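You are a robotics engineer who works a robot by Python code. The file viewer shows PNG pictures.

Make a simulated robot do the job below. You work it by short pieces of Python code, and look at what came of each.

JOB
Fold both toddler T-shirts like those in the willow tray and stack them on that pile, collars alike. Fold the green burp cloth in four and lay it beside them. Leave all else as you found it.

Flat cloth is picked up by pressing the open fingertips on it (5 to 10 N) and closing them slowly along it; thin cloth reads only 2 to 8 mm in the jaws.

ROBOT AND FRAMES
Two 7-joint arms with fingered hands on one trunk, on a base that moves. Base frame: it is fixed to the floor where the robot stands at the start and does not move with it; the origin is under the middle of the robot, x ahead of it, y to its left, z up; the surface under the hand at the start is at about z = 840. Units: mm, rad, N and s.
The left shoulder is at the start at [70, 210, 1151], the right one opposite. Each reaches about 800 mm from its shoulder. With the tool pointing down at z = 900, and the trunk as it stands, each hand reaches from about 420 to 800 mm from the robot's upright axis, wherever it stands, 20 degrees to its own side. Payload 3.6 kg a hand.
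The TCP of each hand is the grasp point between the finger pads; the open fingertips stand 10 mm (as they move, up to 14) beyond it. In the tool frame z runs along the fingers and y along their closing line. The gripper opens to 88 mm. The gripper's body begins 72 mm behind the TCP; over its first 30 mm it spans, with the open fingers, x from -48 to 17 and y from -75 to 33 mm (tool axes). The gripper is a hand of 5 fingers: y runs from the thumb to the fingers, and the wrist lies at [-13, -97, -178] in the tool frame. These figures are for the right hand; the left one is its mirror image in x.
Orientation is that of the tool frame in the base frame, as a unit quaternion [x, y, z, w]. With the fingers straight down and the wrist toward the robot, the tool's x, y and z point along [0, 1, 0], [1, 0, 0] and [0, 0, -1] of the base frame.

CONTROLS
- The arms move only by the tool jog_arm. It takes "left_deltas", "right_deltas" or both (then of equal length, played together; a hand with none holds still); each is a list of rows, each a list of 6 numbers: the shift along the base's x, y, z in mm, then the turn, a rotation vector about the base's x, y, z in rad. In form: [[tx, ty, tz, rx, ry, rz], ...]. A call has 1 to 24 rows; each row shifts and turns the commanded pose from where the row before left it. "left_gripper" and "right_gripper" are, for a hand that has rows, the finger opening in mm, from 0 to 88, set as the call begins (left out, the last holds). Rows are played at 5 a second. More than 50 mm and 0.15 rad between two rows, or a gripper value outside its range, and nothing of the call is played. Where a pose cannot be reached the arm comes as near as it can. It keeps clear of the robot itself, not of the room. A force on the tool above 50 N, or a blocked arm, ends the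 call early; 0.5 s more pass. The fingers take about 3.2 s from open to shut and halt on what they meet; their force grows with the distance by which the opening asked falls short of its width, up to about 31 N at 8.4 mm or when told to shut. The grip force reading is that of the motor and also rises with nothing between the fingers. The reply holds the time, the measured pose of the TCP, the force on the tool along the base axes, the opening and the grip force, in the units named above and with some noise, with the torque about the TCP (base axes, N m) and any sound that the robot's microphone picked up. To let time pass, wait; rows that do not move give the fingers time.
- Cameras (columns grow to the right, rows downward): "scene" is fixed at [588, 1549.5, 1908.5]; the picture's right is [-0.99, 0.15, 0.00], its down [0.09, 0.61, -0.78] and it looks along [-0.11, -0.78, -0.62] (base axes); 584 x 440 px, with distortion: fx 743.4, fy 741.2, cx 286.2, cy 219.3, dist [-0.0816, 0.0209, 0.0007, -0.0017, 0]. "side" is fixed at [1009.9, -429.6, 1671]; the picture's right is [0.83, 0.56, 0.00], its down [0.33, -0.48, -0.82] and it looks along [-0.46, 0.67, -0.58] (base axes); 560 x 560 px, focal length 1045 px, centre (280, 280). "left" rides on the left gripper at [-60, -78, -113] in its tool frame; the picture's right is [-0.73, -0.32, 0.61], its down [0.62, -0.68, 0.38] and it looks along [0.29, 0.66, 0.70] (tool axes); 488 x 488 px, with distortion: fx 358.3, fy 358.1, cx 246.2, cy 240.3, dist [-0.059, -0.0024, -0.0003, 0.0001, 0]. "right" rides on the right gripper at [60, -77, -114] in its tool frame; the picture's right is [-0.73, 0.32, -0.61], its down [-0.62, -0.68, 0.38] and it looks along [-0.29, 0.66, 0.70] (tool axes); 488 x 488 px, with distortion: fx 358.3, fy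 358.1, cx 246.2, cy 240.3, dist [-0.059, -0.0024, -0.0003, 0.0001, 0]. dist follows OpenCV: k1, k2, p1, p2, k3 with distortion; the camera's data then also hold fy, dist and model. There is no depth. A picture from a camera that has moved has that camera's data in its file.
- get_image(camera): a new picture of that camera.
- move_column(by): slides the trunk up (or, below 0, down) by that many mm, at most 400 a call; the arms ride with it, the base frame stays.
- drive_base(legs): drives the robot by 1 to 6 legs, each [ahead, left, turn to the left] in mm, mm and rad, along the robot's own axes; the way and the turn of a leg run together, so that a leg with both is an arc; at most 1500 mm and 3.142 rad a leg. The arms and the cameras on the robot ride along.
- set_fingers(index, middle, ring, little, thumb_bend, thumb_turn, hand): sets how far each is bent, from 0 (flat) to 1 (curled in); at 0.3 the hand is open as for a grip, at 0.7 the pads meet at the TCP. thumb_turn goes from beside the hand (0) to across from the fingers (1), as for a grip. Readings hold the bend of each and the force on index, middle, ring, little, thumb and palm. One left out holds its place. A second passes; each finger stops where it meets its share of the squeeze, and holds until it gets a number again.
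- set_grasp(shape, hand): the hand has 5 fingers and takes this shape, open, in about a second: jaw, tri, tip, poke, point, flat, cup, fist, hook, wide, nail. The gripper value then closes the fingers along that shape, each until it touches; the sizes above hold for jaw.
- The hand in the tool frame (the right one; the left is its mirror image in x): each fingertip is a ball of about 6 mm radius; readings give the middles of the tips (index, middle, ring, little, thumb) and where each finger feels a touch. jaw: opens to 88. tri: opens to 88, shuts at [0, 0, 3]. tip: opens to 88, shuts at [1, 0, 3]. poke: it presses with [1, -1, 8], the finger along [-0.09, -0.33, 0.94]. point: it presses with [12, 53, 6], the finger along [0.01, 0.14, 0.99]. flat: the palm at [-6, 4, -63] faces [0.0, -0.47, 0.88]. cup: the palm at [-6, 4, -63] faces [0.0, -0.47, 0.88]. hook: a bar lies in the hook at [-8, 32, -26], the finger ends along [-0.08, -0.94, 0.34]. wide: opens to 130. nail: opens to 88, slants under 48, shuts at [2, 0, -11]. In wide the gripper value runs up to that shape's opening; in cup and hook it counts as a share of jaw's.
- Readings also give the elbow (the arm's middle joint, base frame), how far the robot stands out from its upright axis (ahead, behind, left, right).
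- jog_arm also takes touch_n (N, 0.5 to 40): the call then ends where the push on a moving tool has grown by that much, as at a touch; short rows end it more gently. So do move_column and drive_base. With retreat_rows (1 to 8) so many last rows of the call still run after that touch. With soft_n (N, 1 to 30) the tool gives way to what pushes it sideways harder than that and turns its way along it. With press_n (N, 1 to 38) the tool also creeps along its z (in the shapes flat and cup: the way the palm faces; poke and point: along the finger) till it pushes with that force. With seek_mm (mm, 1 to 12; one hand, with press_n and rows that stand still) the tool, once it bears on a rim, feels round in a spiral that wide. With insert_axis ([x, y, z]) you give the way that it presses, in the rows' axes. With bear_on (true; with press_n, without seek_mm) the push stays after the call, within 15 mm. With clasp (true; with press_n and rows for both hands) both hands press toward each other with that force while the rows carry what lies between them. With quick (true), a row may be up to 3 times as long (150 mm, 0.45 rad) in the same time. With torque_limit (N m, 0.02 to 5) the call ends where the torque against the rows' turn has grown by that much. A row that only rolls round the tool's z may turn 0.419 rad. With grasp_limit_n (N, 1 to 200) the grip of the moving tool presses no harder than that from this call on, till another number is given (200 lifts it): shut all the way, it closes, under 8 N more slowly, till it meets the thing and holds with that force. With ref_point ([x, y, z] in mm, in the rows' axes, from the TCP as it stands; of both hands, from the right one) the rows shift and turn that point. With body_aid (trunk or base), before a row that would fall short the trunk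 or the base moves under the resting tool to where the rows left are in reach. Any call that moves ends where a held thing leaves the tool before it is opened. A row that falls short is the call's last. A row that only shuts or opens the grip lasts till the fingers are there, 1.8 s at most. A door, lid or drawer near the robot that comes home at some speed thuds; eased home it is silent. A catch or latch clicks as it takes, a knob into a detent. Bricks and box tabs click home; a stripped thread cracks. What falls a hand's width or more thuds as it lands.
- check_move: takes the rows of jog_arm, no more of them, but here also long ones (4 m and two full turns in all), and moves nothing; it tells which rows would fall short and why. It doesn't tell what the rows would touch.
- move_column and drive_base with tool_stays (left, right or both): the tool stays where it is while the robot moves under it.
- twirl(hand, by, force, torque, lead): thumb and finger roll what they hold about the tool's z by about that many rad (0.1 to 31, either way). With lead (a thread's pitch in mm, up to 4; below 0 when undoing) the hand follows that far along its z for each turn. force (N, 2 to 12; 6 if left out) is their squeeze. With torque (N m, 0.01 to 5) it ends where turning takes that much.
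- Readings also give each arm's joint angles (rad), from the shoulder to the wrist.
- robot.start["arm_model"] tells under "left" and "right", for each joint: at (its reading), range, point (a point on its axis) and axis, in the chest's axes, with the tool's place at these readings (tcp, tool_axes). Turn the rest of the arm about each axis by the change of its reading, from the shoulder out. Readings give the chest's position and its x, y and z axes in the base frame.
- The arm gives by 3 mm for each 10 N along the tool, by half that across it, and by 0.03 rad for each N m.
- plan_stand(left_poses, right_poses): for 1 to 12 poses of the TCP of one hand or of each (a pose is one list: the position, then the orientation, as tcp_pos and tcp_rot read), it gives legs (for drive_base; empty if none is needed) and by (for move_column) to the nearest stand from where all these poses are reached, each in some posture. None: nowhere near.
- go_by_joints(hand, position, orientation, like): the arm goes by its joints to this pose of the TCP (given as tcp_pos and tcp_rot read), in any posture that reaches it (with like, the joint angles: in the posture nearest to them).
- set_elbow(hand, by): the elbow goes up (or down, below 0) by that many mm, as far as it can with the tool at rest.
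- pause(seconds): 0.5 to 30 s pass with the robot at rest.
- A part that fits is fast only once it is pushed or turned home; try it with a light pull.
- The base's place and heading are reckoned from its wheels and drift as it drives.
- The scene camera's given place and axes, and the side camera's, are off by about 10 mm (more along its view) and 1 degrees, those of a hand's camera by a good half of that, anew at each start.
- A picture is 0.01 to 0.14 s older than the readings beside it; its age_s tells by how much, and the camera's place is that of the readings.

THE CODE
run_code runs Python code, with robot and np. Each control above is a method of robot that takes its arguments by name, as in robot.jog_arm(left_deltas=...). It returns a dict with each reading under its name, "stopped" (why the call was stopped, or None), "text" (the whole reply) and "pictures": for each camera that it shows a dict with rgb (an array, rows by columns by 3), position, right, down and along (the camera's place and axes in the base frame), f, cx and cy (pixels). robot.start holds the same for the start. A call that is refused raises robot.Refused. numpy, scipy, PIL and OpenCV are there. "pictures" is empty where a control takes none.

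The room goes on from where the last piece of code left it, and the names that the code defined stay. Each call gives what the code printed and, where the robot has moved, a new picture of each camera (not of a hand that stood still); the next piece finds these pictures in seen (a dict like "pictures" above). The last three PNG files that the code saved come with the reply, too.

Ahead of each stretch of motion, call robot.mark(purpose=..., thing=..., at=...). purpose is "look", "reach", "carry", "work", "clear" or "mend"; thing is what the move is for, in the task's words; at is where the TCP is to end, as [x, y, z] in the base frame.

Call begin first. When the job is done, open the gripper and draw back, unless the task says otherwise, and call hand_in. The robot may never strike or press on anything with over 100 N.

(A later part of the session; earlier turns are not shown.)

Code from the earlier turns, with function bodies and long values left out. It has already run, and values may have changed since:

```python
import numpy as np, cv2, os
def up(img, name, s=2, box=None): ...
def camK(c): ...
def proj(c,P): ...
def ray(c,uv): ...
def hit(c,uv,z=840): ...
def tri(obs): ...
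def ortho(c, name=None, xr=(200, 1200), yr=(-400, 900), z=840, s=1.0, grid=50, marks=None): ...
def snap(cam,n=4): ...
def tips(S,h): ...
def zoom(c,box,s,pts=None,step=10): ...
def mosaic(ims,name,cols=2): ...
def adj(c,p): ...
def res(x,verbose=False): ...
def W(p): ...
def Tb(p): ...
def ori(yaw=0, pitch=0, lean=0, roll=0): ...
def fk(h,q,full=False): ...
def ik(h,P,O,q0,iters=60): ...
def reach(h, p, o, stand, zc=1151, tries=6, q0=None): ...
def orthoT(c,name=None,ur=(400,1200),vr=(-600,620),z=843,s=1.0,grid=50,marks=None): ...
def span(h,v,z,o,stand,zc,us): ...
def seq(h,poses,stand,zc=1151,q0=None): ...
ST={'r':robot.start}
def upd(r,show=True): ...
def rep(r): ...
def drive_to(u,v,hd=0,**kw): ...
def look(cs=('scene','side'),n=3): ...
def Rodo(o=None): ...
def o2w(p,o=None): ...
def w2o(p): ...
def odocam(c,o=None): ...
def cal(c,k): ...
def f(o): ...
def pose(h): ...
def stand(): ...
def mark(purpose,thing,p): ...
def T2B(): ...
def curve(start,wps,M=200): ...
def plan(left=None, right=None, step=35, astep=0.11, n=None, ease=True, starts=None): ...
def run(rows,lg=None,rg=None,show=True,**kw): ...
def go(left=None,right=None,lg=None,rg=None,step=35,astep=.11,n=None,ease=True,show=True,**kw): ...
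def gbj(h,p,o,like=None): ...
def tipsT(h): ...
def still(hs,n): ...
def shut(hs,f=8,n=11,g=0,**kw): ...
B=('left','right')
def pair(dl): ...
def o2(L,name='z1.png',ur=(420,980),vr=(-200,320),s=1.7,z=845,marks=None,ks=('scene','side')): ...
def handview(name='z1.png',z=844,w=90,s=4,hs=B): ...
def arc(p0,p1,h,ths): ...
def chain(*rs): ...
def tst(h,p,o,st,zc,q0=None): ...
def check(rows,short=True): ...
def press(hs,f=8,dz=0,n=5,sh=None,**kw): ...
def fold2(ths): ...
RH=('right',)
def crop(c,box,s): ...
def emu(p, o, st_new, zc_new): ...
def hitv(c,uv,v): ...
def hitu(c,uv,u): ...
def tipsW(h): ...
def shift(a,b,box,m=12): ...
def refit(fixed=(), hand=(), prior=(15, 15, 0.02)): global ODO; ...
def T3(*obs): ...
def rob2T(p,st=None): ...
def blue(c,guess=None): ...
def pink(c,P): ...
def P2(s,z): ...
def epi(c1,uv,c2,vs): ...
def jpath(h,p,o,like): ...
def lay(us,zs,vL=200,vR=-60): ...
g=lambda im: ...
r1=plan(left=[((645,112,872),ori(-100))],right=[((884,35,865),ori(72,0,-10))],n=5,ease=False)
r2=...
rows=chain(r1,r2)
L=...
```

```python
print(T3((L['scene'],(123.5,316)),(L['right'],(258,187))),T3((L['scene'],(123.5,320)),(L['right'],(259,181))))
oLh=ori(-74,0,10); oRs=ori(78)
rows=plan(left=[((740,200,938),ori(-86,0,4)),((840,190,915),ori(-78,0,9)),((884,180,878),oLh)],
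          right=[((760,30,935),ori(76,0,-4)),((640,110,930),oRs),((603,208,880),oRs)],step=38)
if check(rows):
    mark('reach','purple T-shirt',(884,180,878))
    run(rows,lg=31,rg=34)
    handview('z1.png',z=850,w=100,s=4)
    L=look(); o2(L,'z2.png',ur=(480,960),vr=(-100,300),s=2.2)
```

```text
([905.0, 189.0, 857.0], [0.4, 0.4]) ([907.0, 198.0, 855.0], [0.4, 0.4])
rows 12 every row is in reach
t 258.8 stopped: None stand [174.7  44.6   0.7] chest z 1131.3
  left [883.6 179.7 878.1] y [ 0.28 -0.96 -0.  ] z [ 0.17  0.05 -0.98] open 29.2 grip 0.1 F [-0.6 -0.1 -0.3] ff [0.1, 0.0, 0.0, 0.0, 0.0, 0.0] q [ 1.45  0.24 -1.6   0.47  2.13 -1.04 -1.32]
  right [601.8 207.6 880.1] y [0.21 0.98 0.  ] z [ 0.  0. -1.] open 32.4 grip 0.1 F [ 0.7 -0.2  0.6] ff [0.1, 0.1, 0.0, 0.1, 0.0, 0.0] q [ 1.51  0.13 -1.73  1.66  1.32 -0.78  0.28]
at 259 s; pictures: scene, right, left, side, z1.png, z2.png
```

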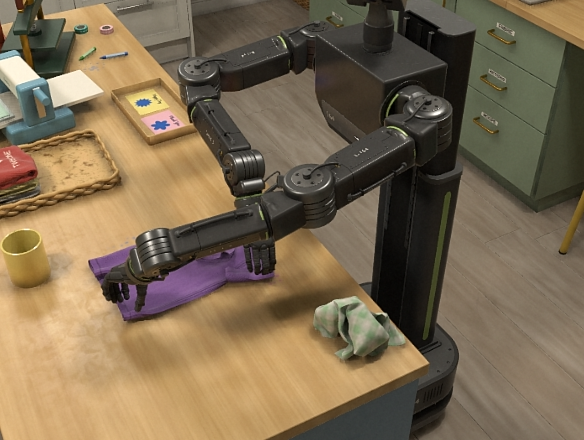

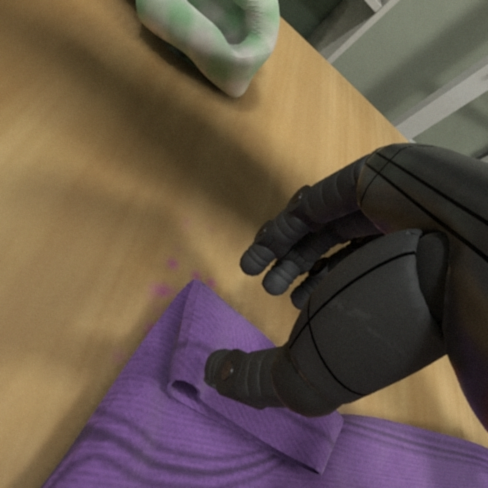

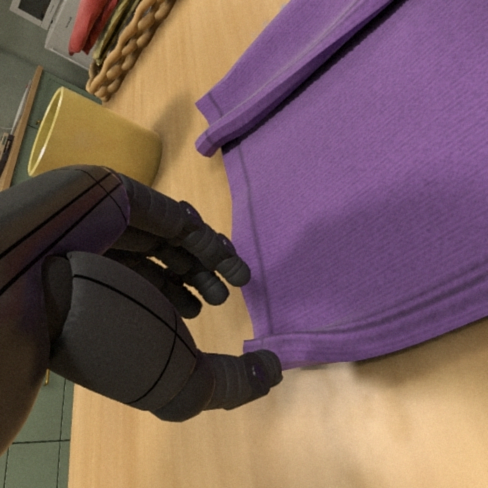

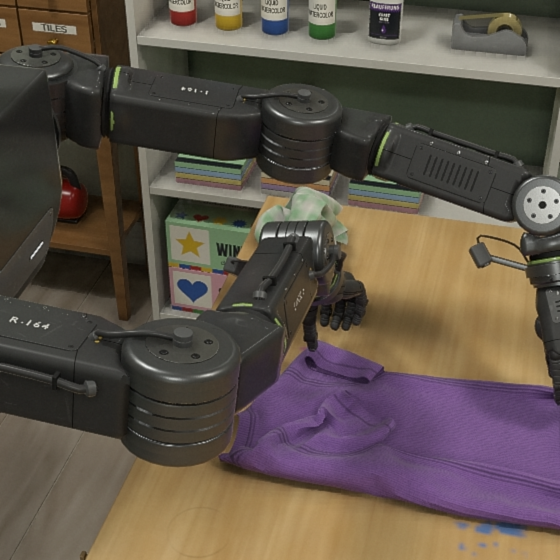

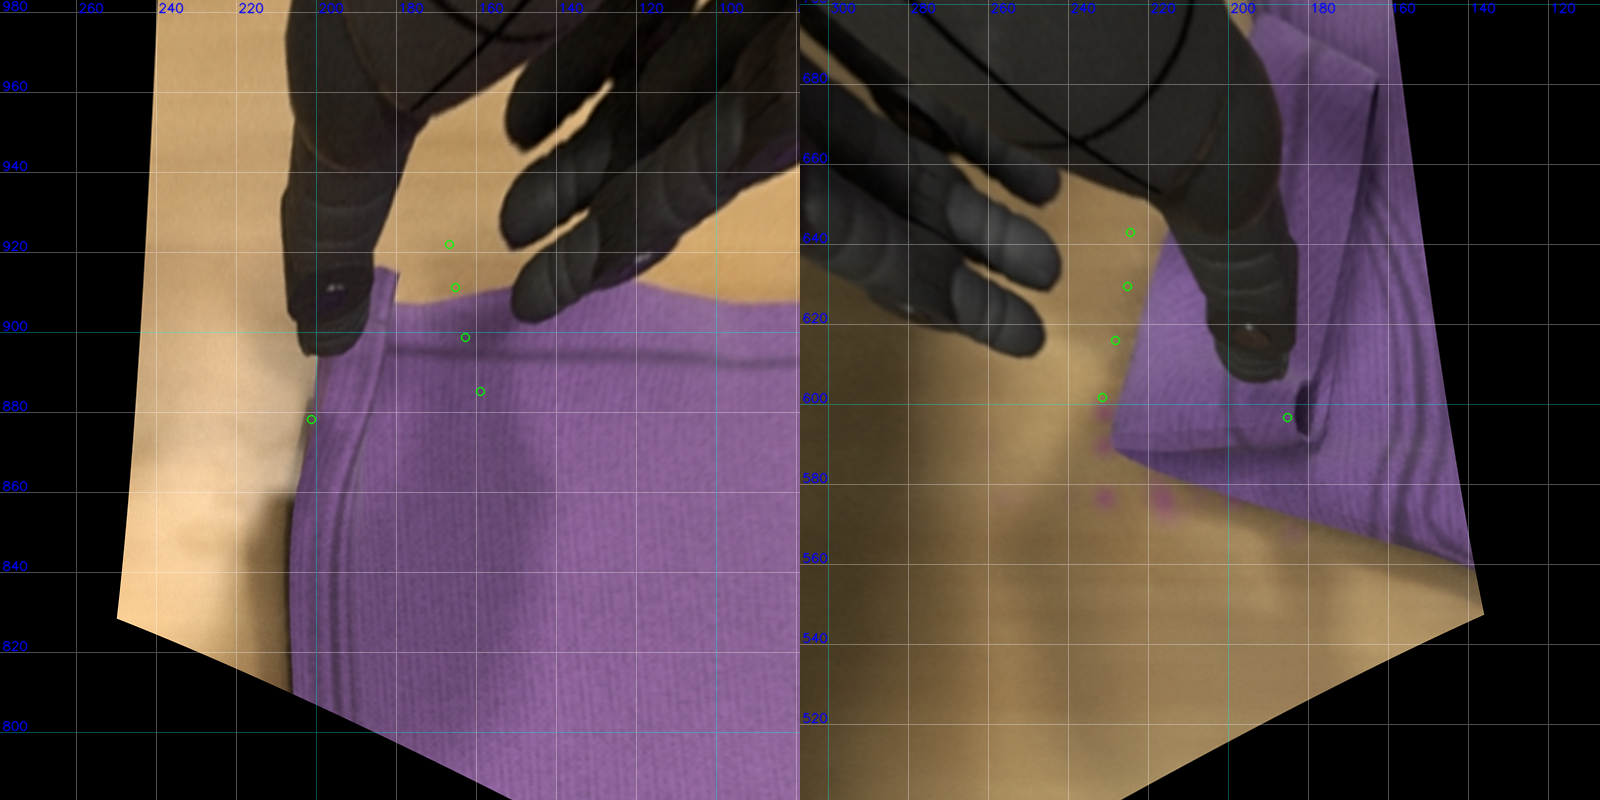

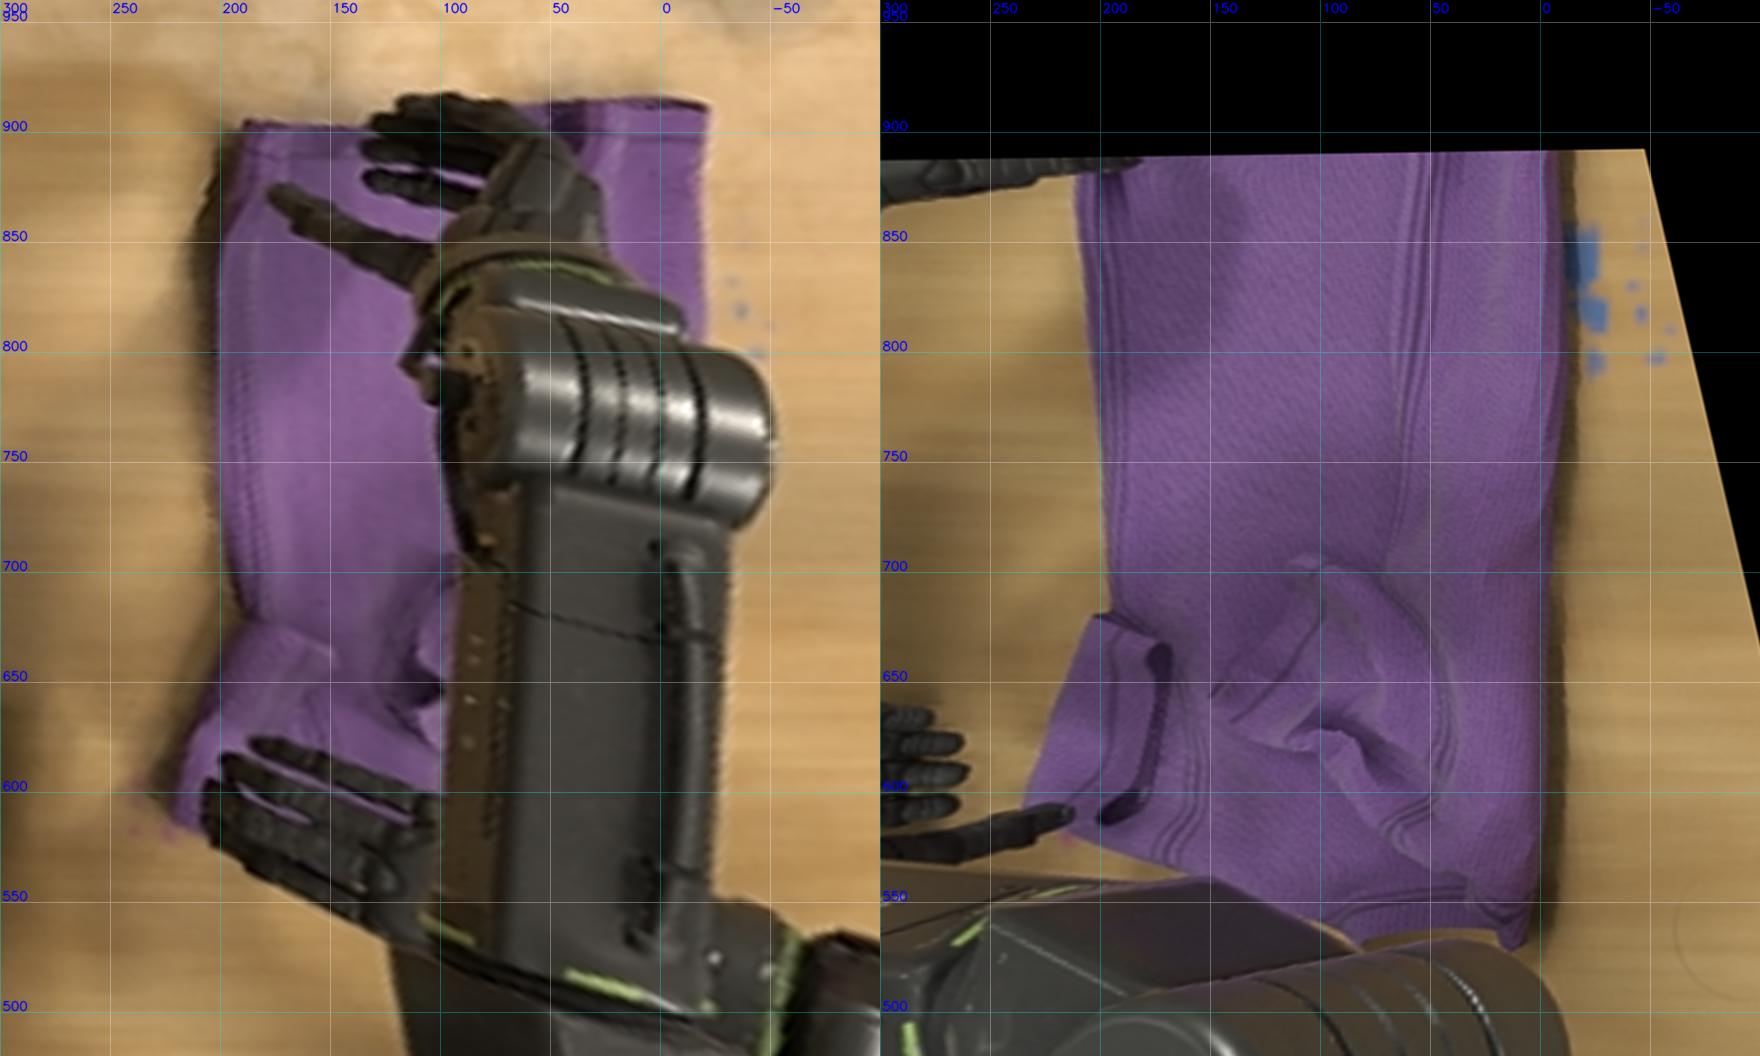

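```python
mark('reach','purple T-shirt',(886,181,851))
press(B,7,20,6,sh={'left':(1,1),'right':(3,5)})
shut(B,7,7)
L=look(('left','right')); mosaic([g(crop(L['left'],(130,200,370,440),3.333)),g(crop(L['right'],(110,200,350,440),3.333))],'z1.png')
```

```text
t 260.0 stopped: None stand [174.7  44.6   0.7] chest z 1131.4
  left [886.  180.4 852.3] y [ 0.28 -0.96  0.  ] z [ 0.17  0.05 -0.98] open 29.6 grip 0.1 F [ 0.4 -0.6  4.3] ff [0.1, 0.0, 0.0, 0.0, 0.0, 0.1] q [ 1.4   0.11 -1.54  0.2   2.15 -1.08 -1.48]
  right [604.5 212.4 861.1] y [0.21 0.98 0.  ] z [ 0.  0. -1.] open 32.4 grip 0.0 F [-0.1  0.7  0.7] ff [0.1, 0.0, 0.0, 0.0, 0.1, 0.0] q [ 1.47  0.11 -1.75  1.62  1.3  -0.75  0.26]
t 266.4 stopped: None stand [174.7  44.6   0.7] chest z 1131.3
  left [885.2 180.1 853.3] y [ 0.28 -0.96  0.  ] z [ 0.17  0.05 -0.98] open 0.0 grip 30.5 F [-0.1 -0.5  7.1] ff [0.0, 0.0, 0.0, 0.1, 0.1, 0.1] q [ 1.4   0.11 -1.54  0.19  2.15 -1.09 -1.48]
  right [604.8 212.2 852.2] y [0.21 0.98 0.  ] z [ 0.  0. -1.] open 0.0 grip 31.6 F [0.3 0.7 2.2] ff [0.1, 0.0, 0.1, 0.0, 0.0, 0.0] q [ 1.46  0.1  -1.76  1.6   1.28 -0.74  0.26]
at 267 s; pictures: scene, right, left, side, z1.png
```

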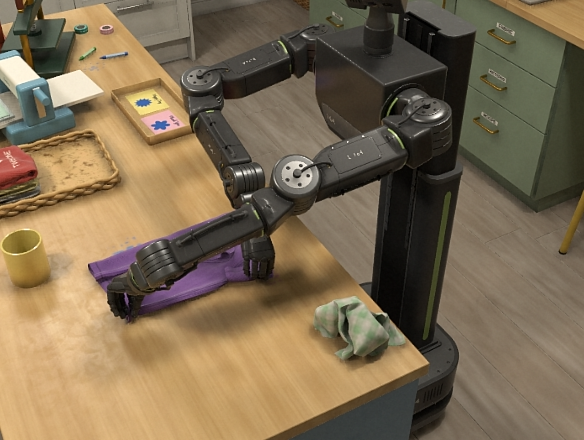

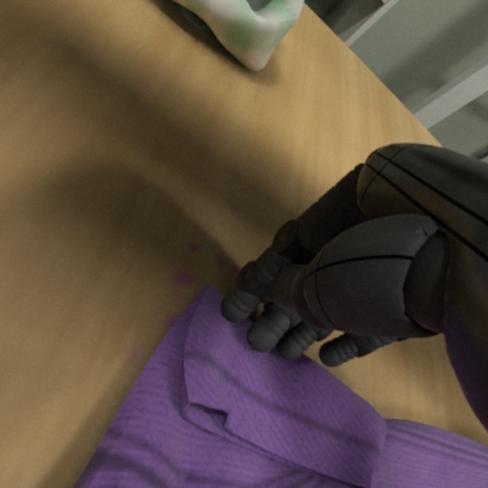

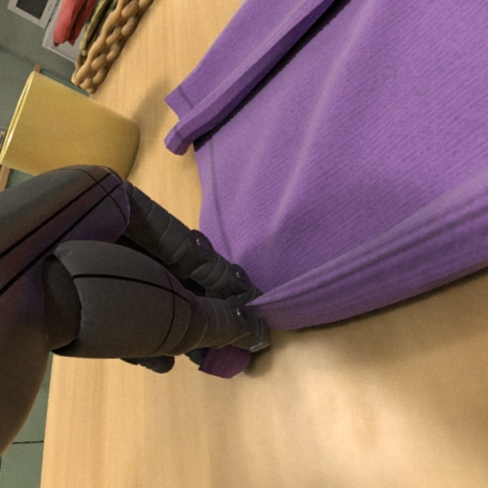

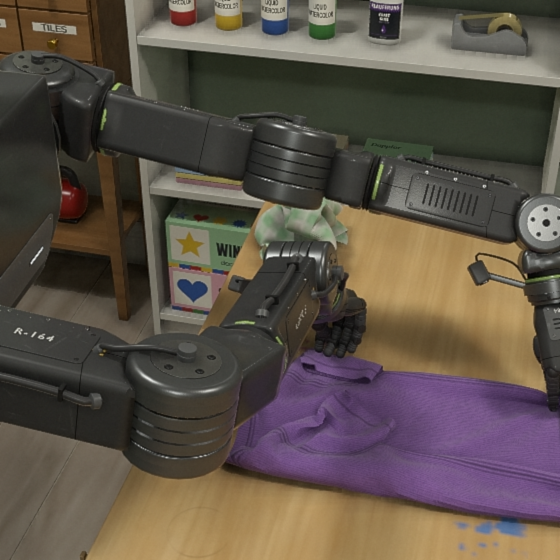

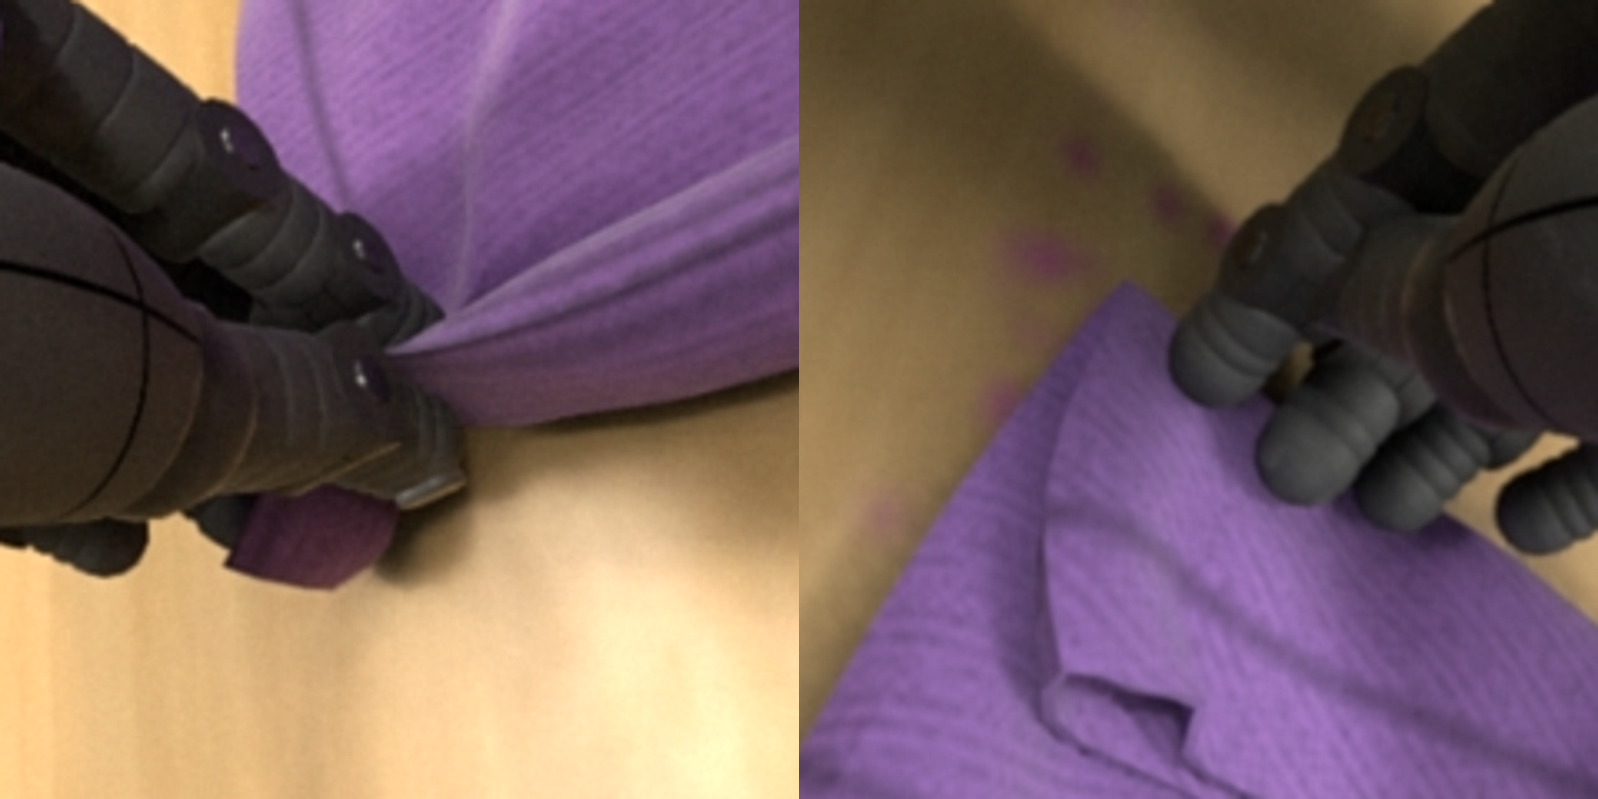

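```python
print(ST['r'].get('text','')[:600])
mark('mend','purple T-shirt',(605,212,851))
go(right=[((605,212,868),oRs)],rg=35,n=7,ease=False)
r=press(RH,7,13,7)
print(r['text'][:500])
handview('z1.png',z=848,w=70,s=5,hs=RH)
```

```text
time_s: 266.4
left_tcp_pos: [770.3, 479.8, 853.3]
left_tcp_rot: [0.946, 0.31, 0.085, -0.027]
left_ft_force: [0.1, -0.5, 7.1]
left_mean force: [-0.09, -0.64, 7.12]
left_ft_torque: [-0.02, -0.03, 0.02]
left_opening: 0.0
left_grasp_force: 30.5
left_shape: jaw
left_bend: [0.68, 0.69, 0.72, 0.72, 0.7, 1.0]
left_finger forces: [0.0, 0.0, 0.0, 0.1, 0.1, 0.1]
left_fingertips: [[-6.0, 5.0, 3.3], [9.0, 4.4, 6.5], [23.3, -0.9, -0.1], [35.9, 0.4, -11.2], [-0.9, -6.6, 3.7]]
left_joint angles: [1.401, 0.112, -1.541, 0.192, 2.15, -1.086, -1.482]
left_elbow: [427.0, 439.0, 1081.0]
right_tcp_pos: [495.8, 414.3
t 270.4 stopped: None stand [174.7  44.6   0.7] chest z 1124.2
  left [884.8 180.3 853.2] y [ 0.28 -0.96  0.  ] z [ 0.17  0.05 -0.98] open 0.0 grip 31.6 F [0.7 0.8 7.7] ff [0.1, 0.1, 0.0, 0.1, 0.0, 0.0] q [ 1.4   0.05 -1.09  0.07  1.72 -1.15 -1.52]
  right [605.6 213.1 868. ] y [ 0.21  0.98 -0.01] z [ 0.   -0.01 -1.  ] open 35.9 grip 0.1 F [-0.1 -0.3  1. ] ff [0.1, 0.1, 0.0, 0.0, 0.0, 0.1] q [ 1.49  0.1  -1.73  1.62  1.33 -0.78  0.25]
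t 272.2 stopped: None stand [174.7  44.6   0.7] chest z 1124.2
  left [884.1 179.8 853. ] y [ 0.28 -0.96 -0.  ] z [ 0.17  0.05 -0.99] open 0.0 grip 30.9 F [-0.5  0.1  7.8] ff [0.1, 0.0, 0.1, 0.1, 0.1, 0.0] q [ 1.4   0.05 -1.09  0.08  1.72 -1.15 -1.52]
  right [605.9 212.8 852.2] y [ 0.21  0.98 -0.01] z [ 0.   -0.01 -1.  ] open 34.3 grip 0.1 F [ 1.5 -0.7  7.2] ff [0.0, 0.0, 0.0, 0.0, 0.1, 0.0] q [ 1.46  0.1  -1.74  1.6   1.31 -0.77  0.24]
time_s: 272.2
left_tcp_pos: [769.4, 479.1, 853.0]
left_tcp_rot: [0.947, 0.309, 0.082, -0.027]
left_ft_force: [-0.5, -0.1, 7.8]
left_mean force: [-0.09, 0.48, 7.24]
left_ft_torque: [0.14, 0.05, 0.04]
left_opening: 0.0
left_grasp_force: 30.9
left_shape: jaw
left_bend: [0.67, 0.7, 0.72, 0.72, 0.7, 1.0]
left_finger forces: [0.1, 0.0, 0.1, 0.1, 0.1, 0.0]
left_fingertips: [[-6.0, 5.0, 3.3], [10.4, 1.8, 5.5], [23.3, -0.9, -0.1], [35.9, 0.4, -11.2], [-1.6, -5.6, 3.4]]
left_joint angles: [1.4, 0.051, -1.
at 273 s; pictures: scene, right, side, z1.png
```

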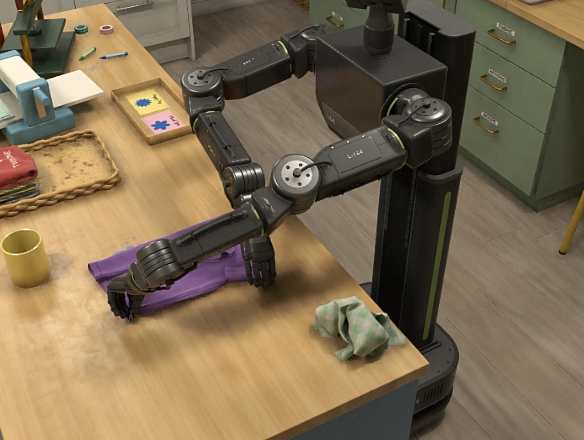

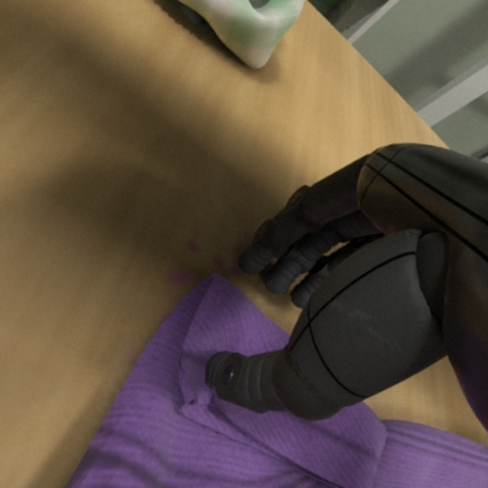

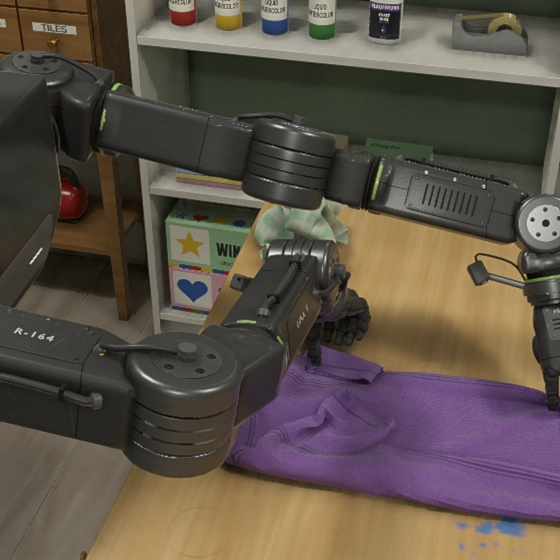

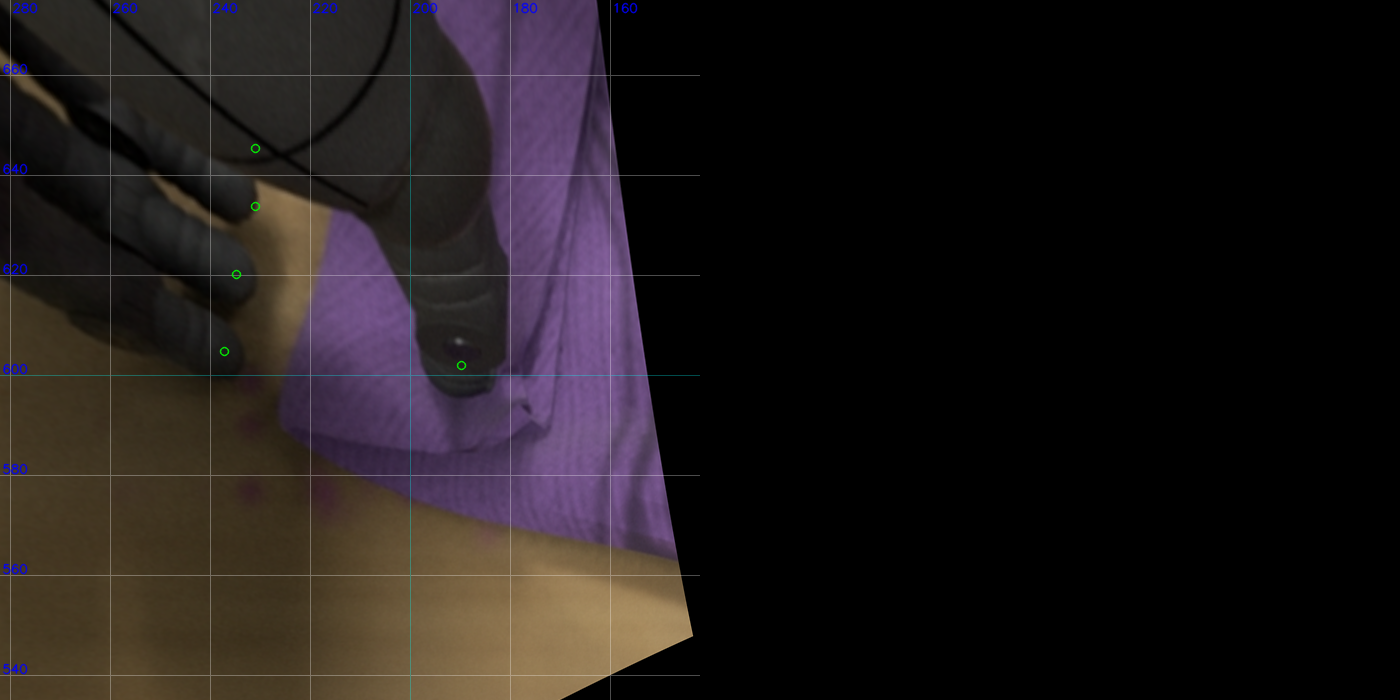

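```python
shut(RH,7,7)
L=look(('right',)); mosaic([g(crop(L['right'],(110,200,350,440),3.333))],'z1.png')
```

```text
t 276.3 stopped: None stand [174.7  44.6   0.7] chest z 1124.2
  left [884.  179.7 853. ] y [ 0.28 -0.96 -0.  ] z [ 0.17  0.05 -0.99] open 0.0 grip 30.9 F [-0.1 -0.1  7.2] ff [0.0, 0.0, 0.0, 0.0, 0.0, 0.1] q [ 1.4   0.05 -1.09  0.08  1.72 -1.15 -1.52]
  right [605.4 212.9 851.5] y [ 0.21  0.98 -0.01] z [ 0.   -0.01 -1.  ] open 0.0 grip 31.3 F [0.6 0.2 7.4] ff [0.1, 0.0, 0.0, 0.1, 0.0, 0.0] q [ 1.46  0.1  -1.74  1.6   1.31 -0.77  0.24]
at 276 s; pictures: scene, right, side, z1.png
```

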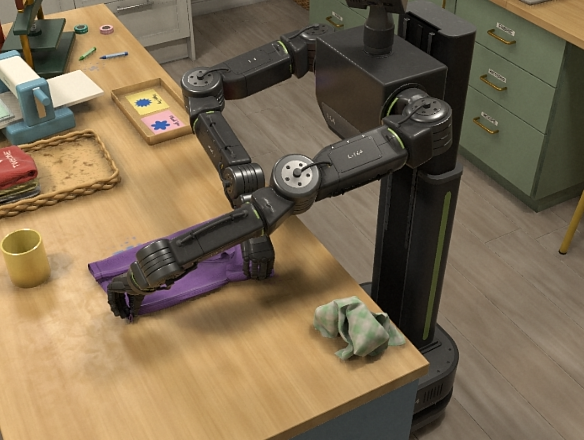

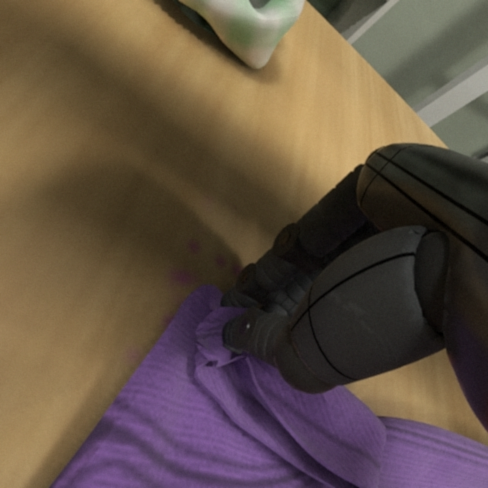

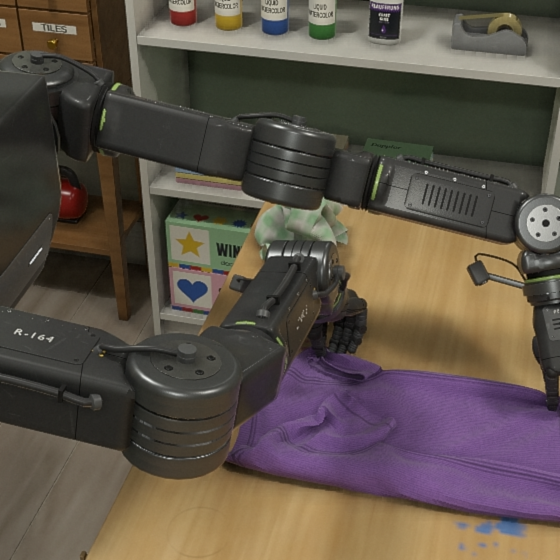

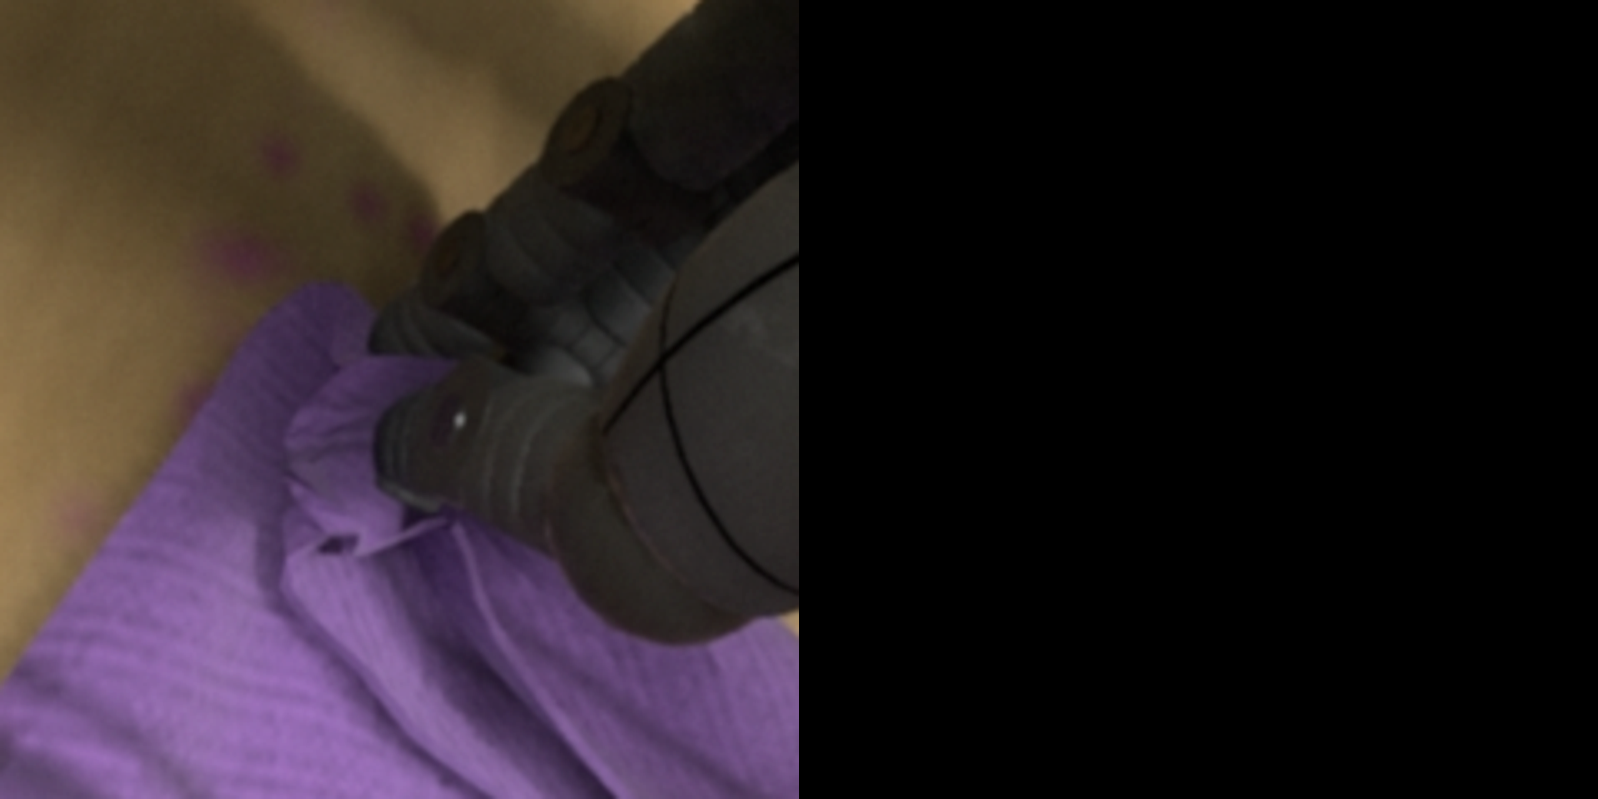

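```python
L=look(('scene','side','left','right'))
mosaic([orthoT(L['scene'],None,(500,960),(-60,260),846,2,20),orthoT(L['side'],None,(500,960),(-60,260),846,2,20),g(orthoT(L['left'],None,(500,960),(-60,260),848,2,20))],'z1.png')
```

```text
at 276 s; pictures: z1.png
```

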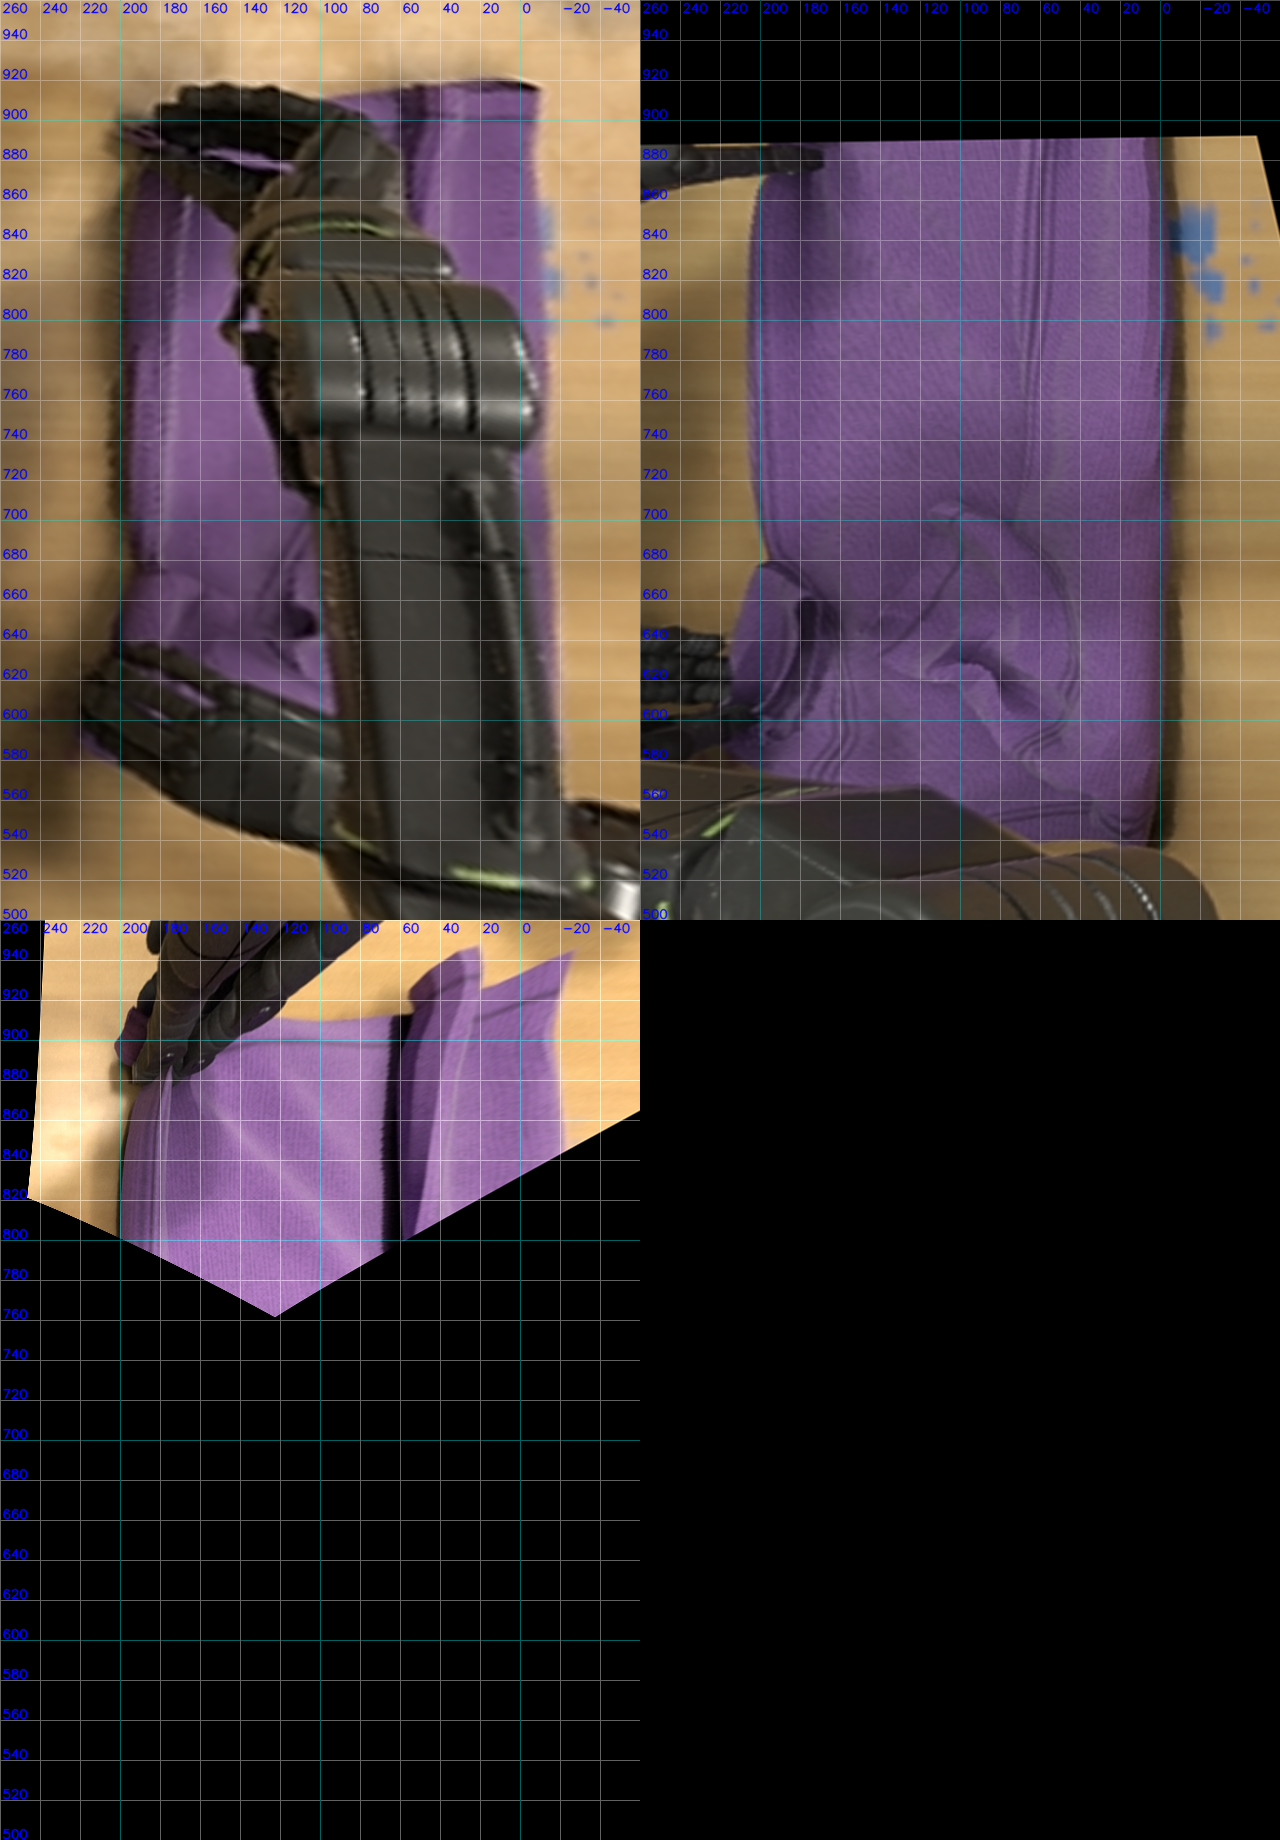

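```python
rows=plan(left=[((883,174,870),oLh),((882,160,881),oLh),((881,146,883),oLh)],
          right=[((605,203,888),oRs),((604,170,920),ori(82)),((603,130,932),ori(86))],step=16)
if check(rows):
    mark('work','purple T-shirt',(603,130,932))
    run(rows)
    L=look(('scene','side','left','right'))
    mosaic([g(crop(L['scene'],(70,200,300,340),4.5)),g(crop(L['side'],(200,280,560,540),2.423))],'z1.png')
```

```text
rows 11 left hand would fall short: row 4 (row 4: joint 4 at its end (1 is at the shoulder); short by 6.0 mm and 0.0 rad; another posture of the arm reaches the last pose; with body_aid the robot looks for a place from which the rows are in reach)
at 276 s; pictures: scene, side
```

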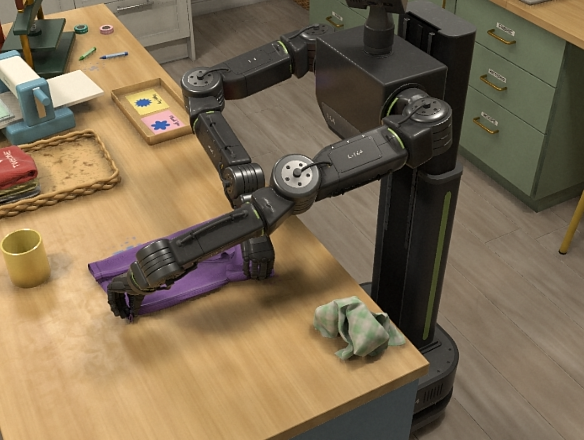

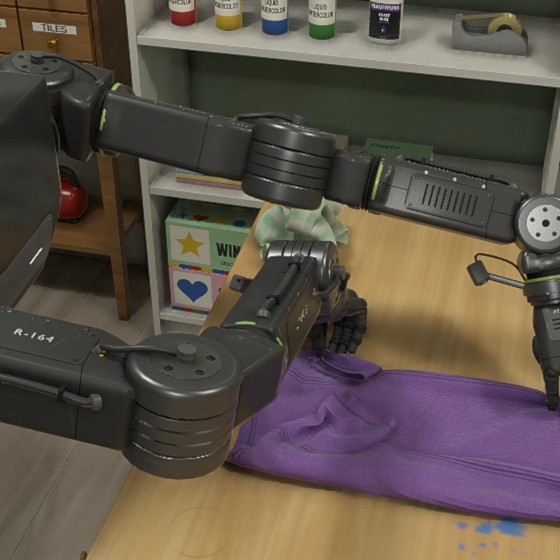

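```python
for ln,yw in [(15,-72),(18,-70),(20,-66)]:
    o=ori(yw,0,ln)
    rows=plan(left=[((881,174,870),o),((880,160,881),o),((880,146,883),o)],
          right=[((605,203,888),oRs),((604,170,920),ori(82)),((603,130,932),ori(86))],step=16)
    print(ln,yw,check(rows),tst('left',(880,146,883),o,stand(),1124),tst('left',(880,120,864),o,stand(),1124))
```

```text
rows 11 left hand would fall short: row 2, 3, 4 (row 2: joint 4 at its end (1 is at the shoulder); short by 7.0 mm and 0.035 rad; another posture of the arm reaches the last pose; with body_aid the robot looks for a place from which the rows are in reach)
15 -72 False 0/q4=0.74,q6=0.99 0/q4=0.68,q6=0.94
rows 11 left hand would fall short: row 2, 3, 4 (row 2: joint 4 at its end (1 is at the shoulder); short by 5.0 mm and 0.035 rad; another posture of the arm reaches the last pose; with body_aid the robot looks for a place from which the rows are in reach)
18 -70 False 0/q4=0.86,q6=-1.08 0/q4=0.81,q6=-1.04
rows 11 left hand would fall short: row 2, 3, 4 (row 2: joint 4 at its end (1 is at the shoulder); short by 5.0 mm and 0.052 rad; another posture of the arm reaches the last pose; with body_aid the robot looks for a place from which the rows are in reach)
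20 -66 False 0/q4=0.95,q6=-1.07 1/q4=0.91,q6=-1.04
at 276 s; pictures: scene, side
```

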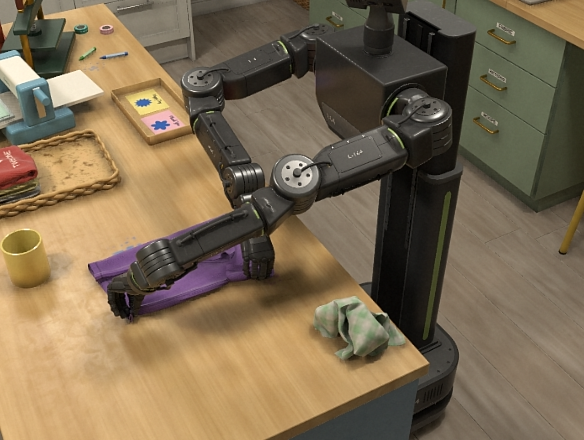

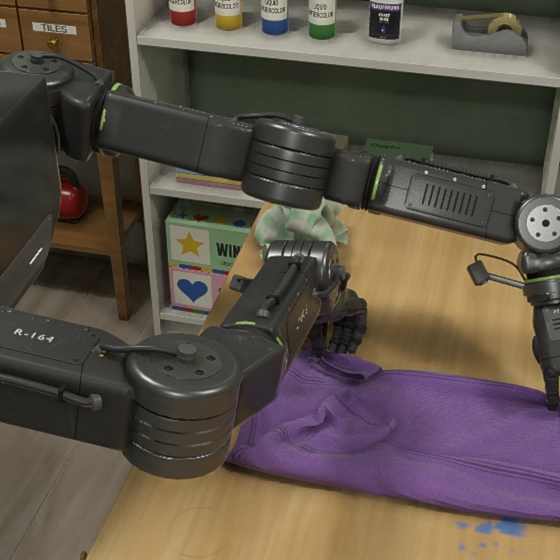

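```python
oLh2=ori(-73,0,14)
rows=plan(left=[((883,174,870),ori(-74,0,11)),((882,160,881),ori(-74,0,13)),((881,146,883),oLh2)],
          right=[((605,203,888),oRs),((604,170,920),ori(82)),((603,130,932),ori(86))],step=15)
check(rows)
mark('work','purple T-shirt',(603,130,932))
run(rows)
L=look(('scene','side','left','right'))
mosaic([g(crop(L['scene'],(70,200,300,340),4.5)),g(crop(L['side'],(200,280,560,540),2.423))],'z1.png')
```

```text
rows 11 left hand would fall short: row 3, 5, 7, 9 (row 3: joint 4 at its end (1 is at the shoulder); short by 7.0 mm and 0.017 rad; another posture of the arm reaches the last pose; with body_aid the robot looks for a place from which the rows are in reach)
t 278.2 stopped: None stand [174.7  44.6   0.7] chest z 1124.1
  left [886.9 179.3 858.5] y [ 0.28 -0.96  0.  ] z [ 0.17  0.05 -0.98] open 0.0 grip 31.2 F [-0.9  2.1 -0.1] ff [0.0, 0.0, 0.1, 0.1, 0.1, 0.0] q [ 1.42  0.02 -1.08  0.01  1.72 -1.15 -1.56]
  right [605.4 206.5 877.9] y [0.21 0.98 0.  ] z [-0.    0.01 -1.  ] open 0.0 grip 30.7 F [0.4 0.  0.1] ff [0.0, 0.0, 0.0, 0.0, 0.0, 0.1] q [ 1.5   0.14 -1.7   1.65  1.34 -0.8   0.24]
at 280 s; pictures: scene, right, left, side
```

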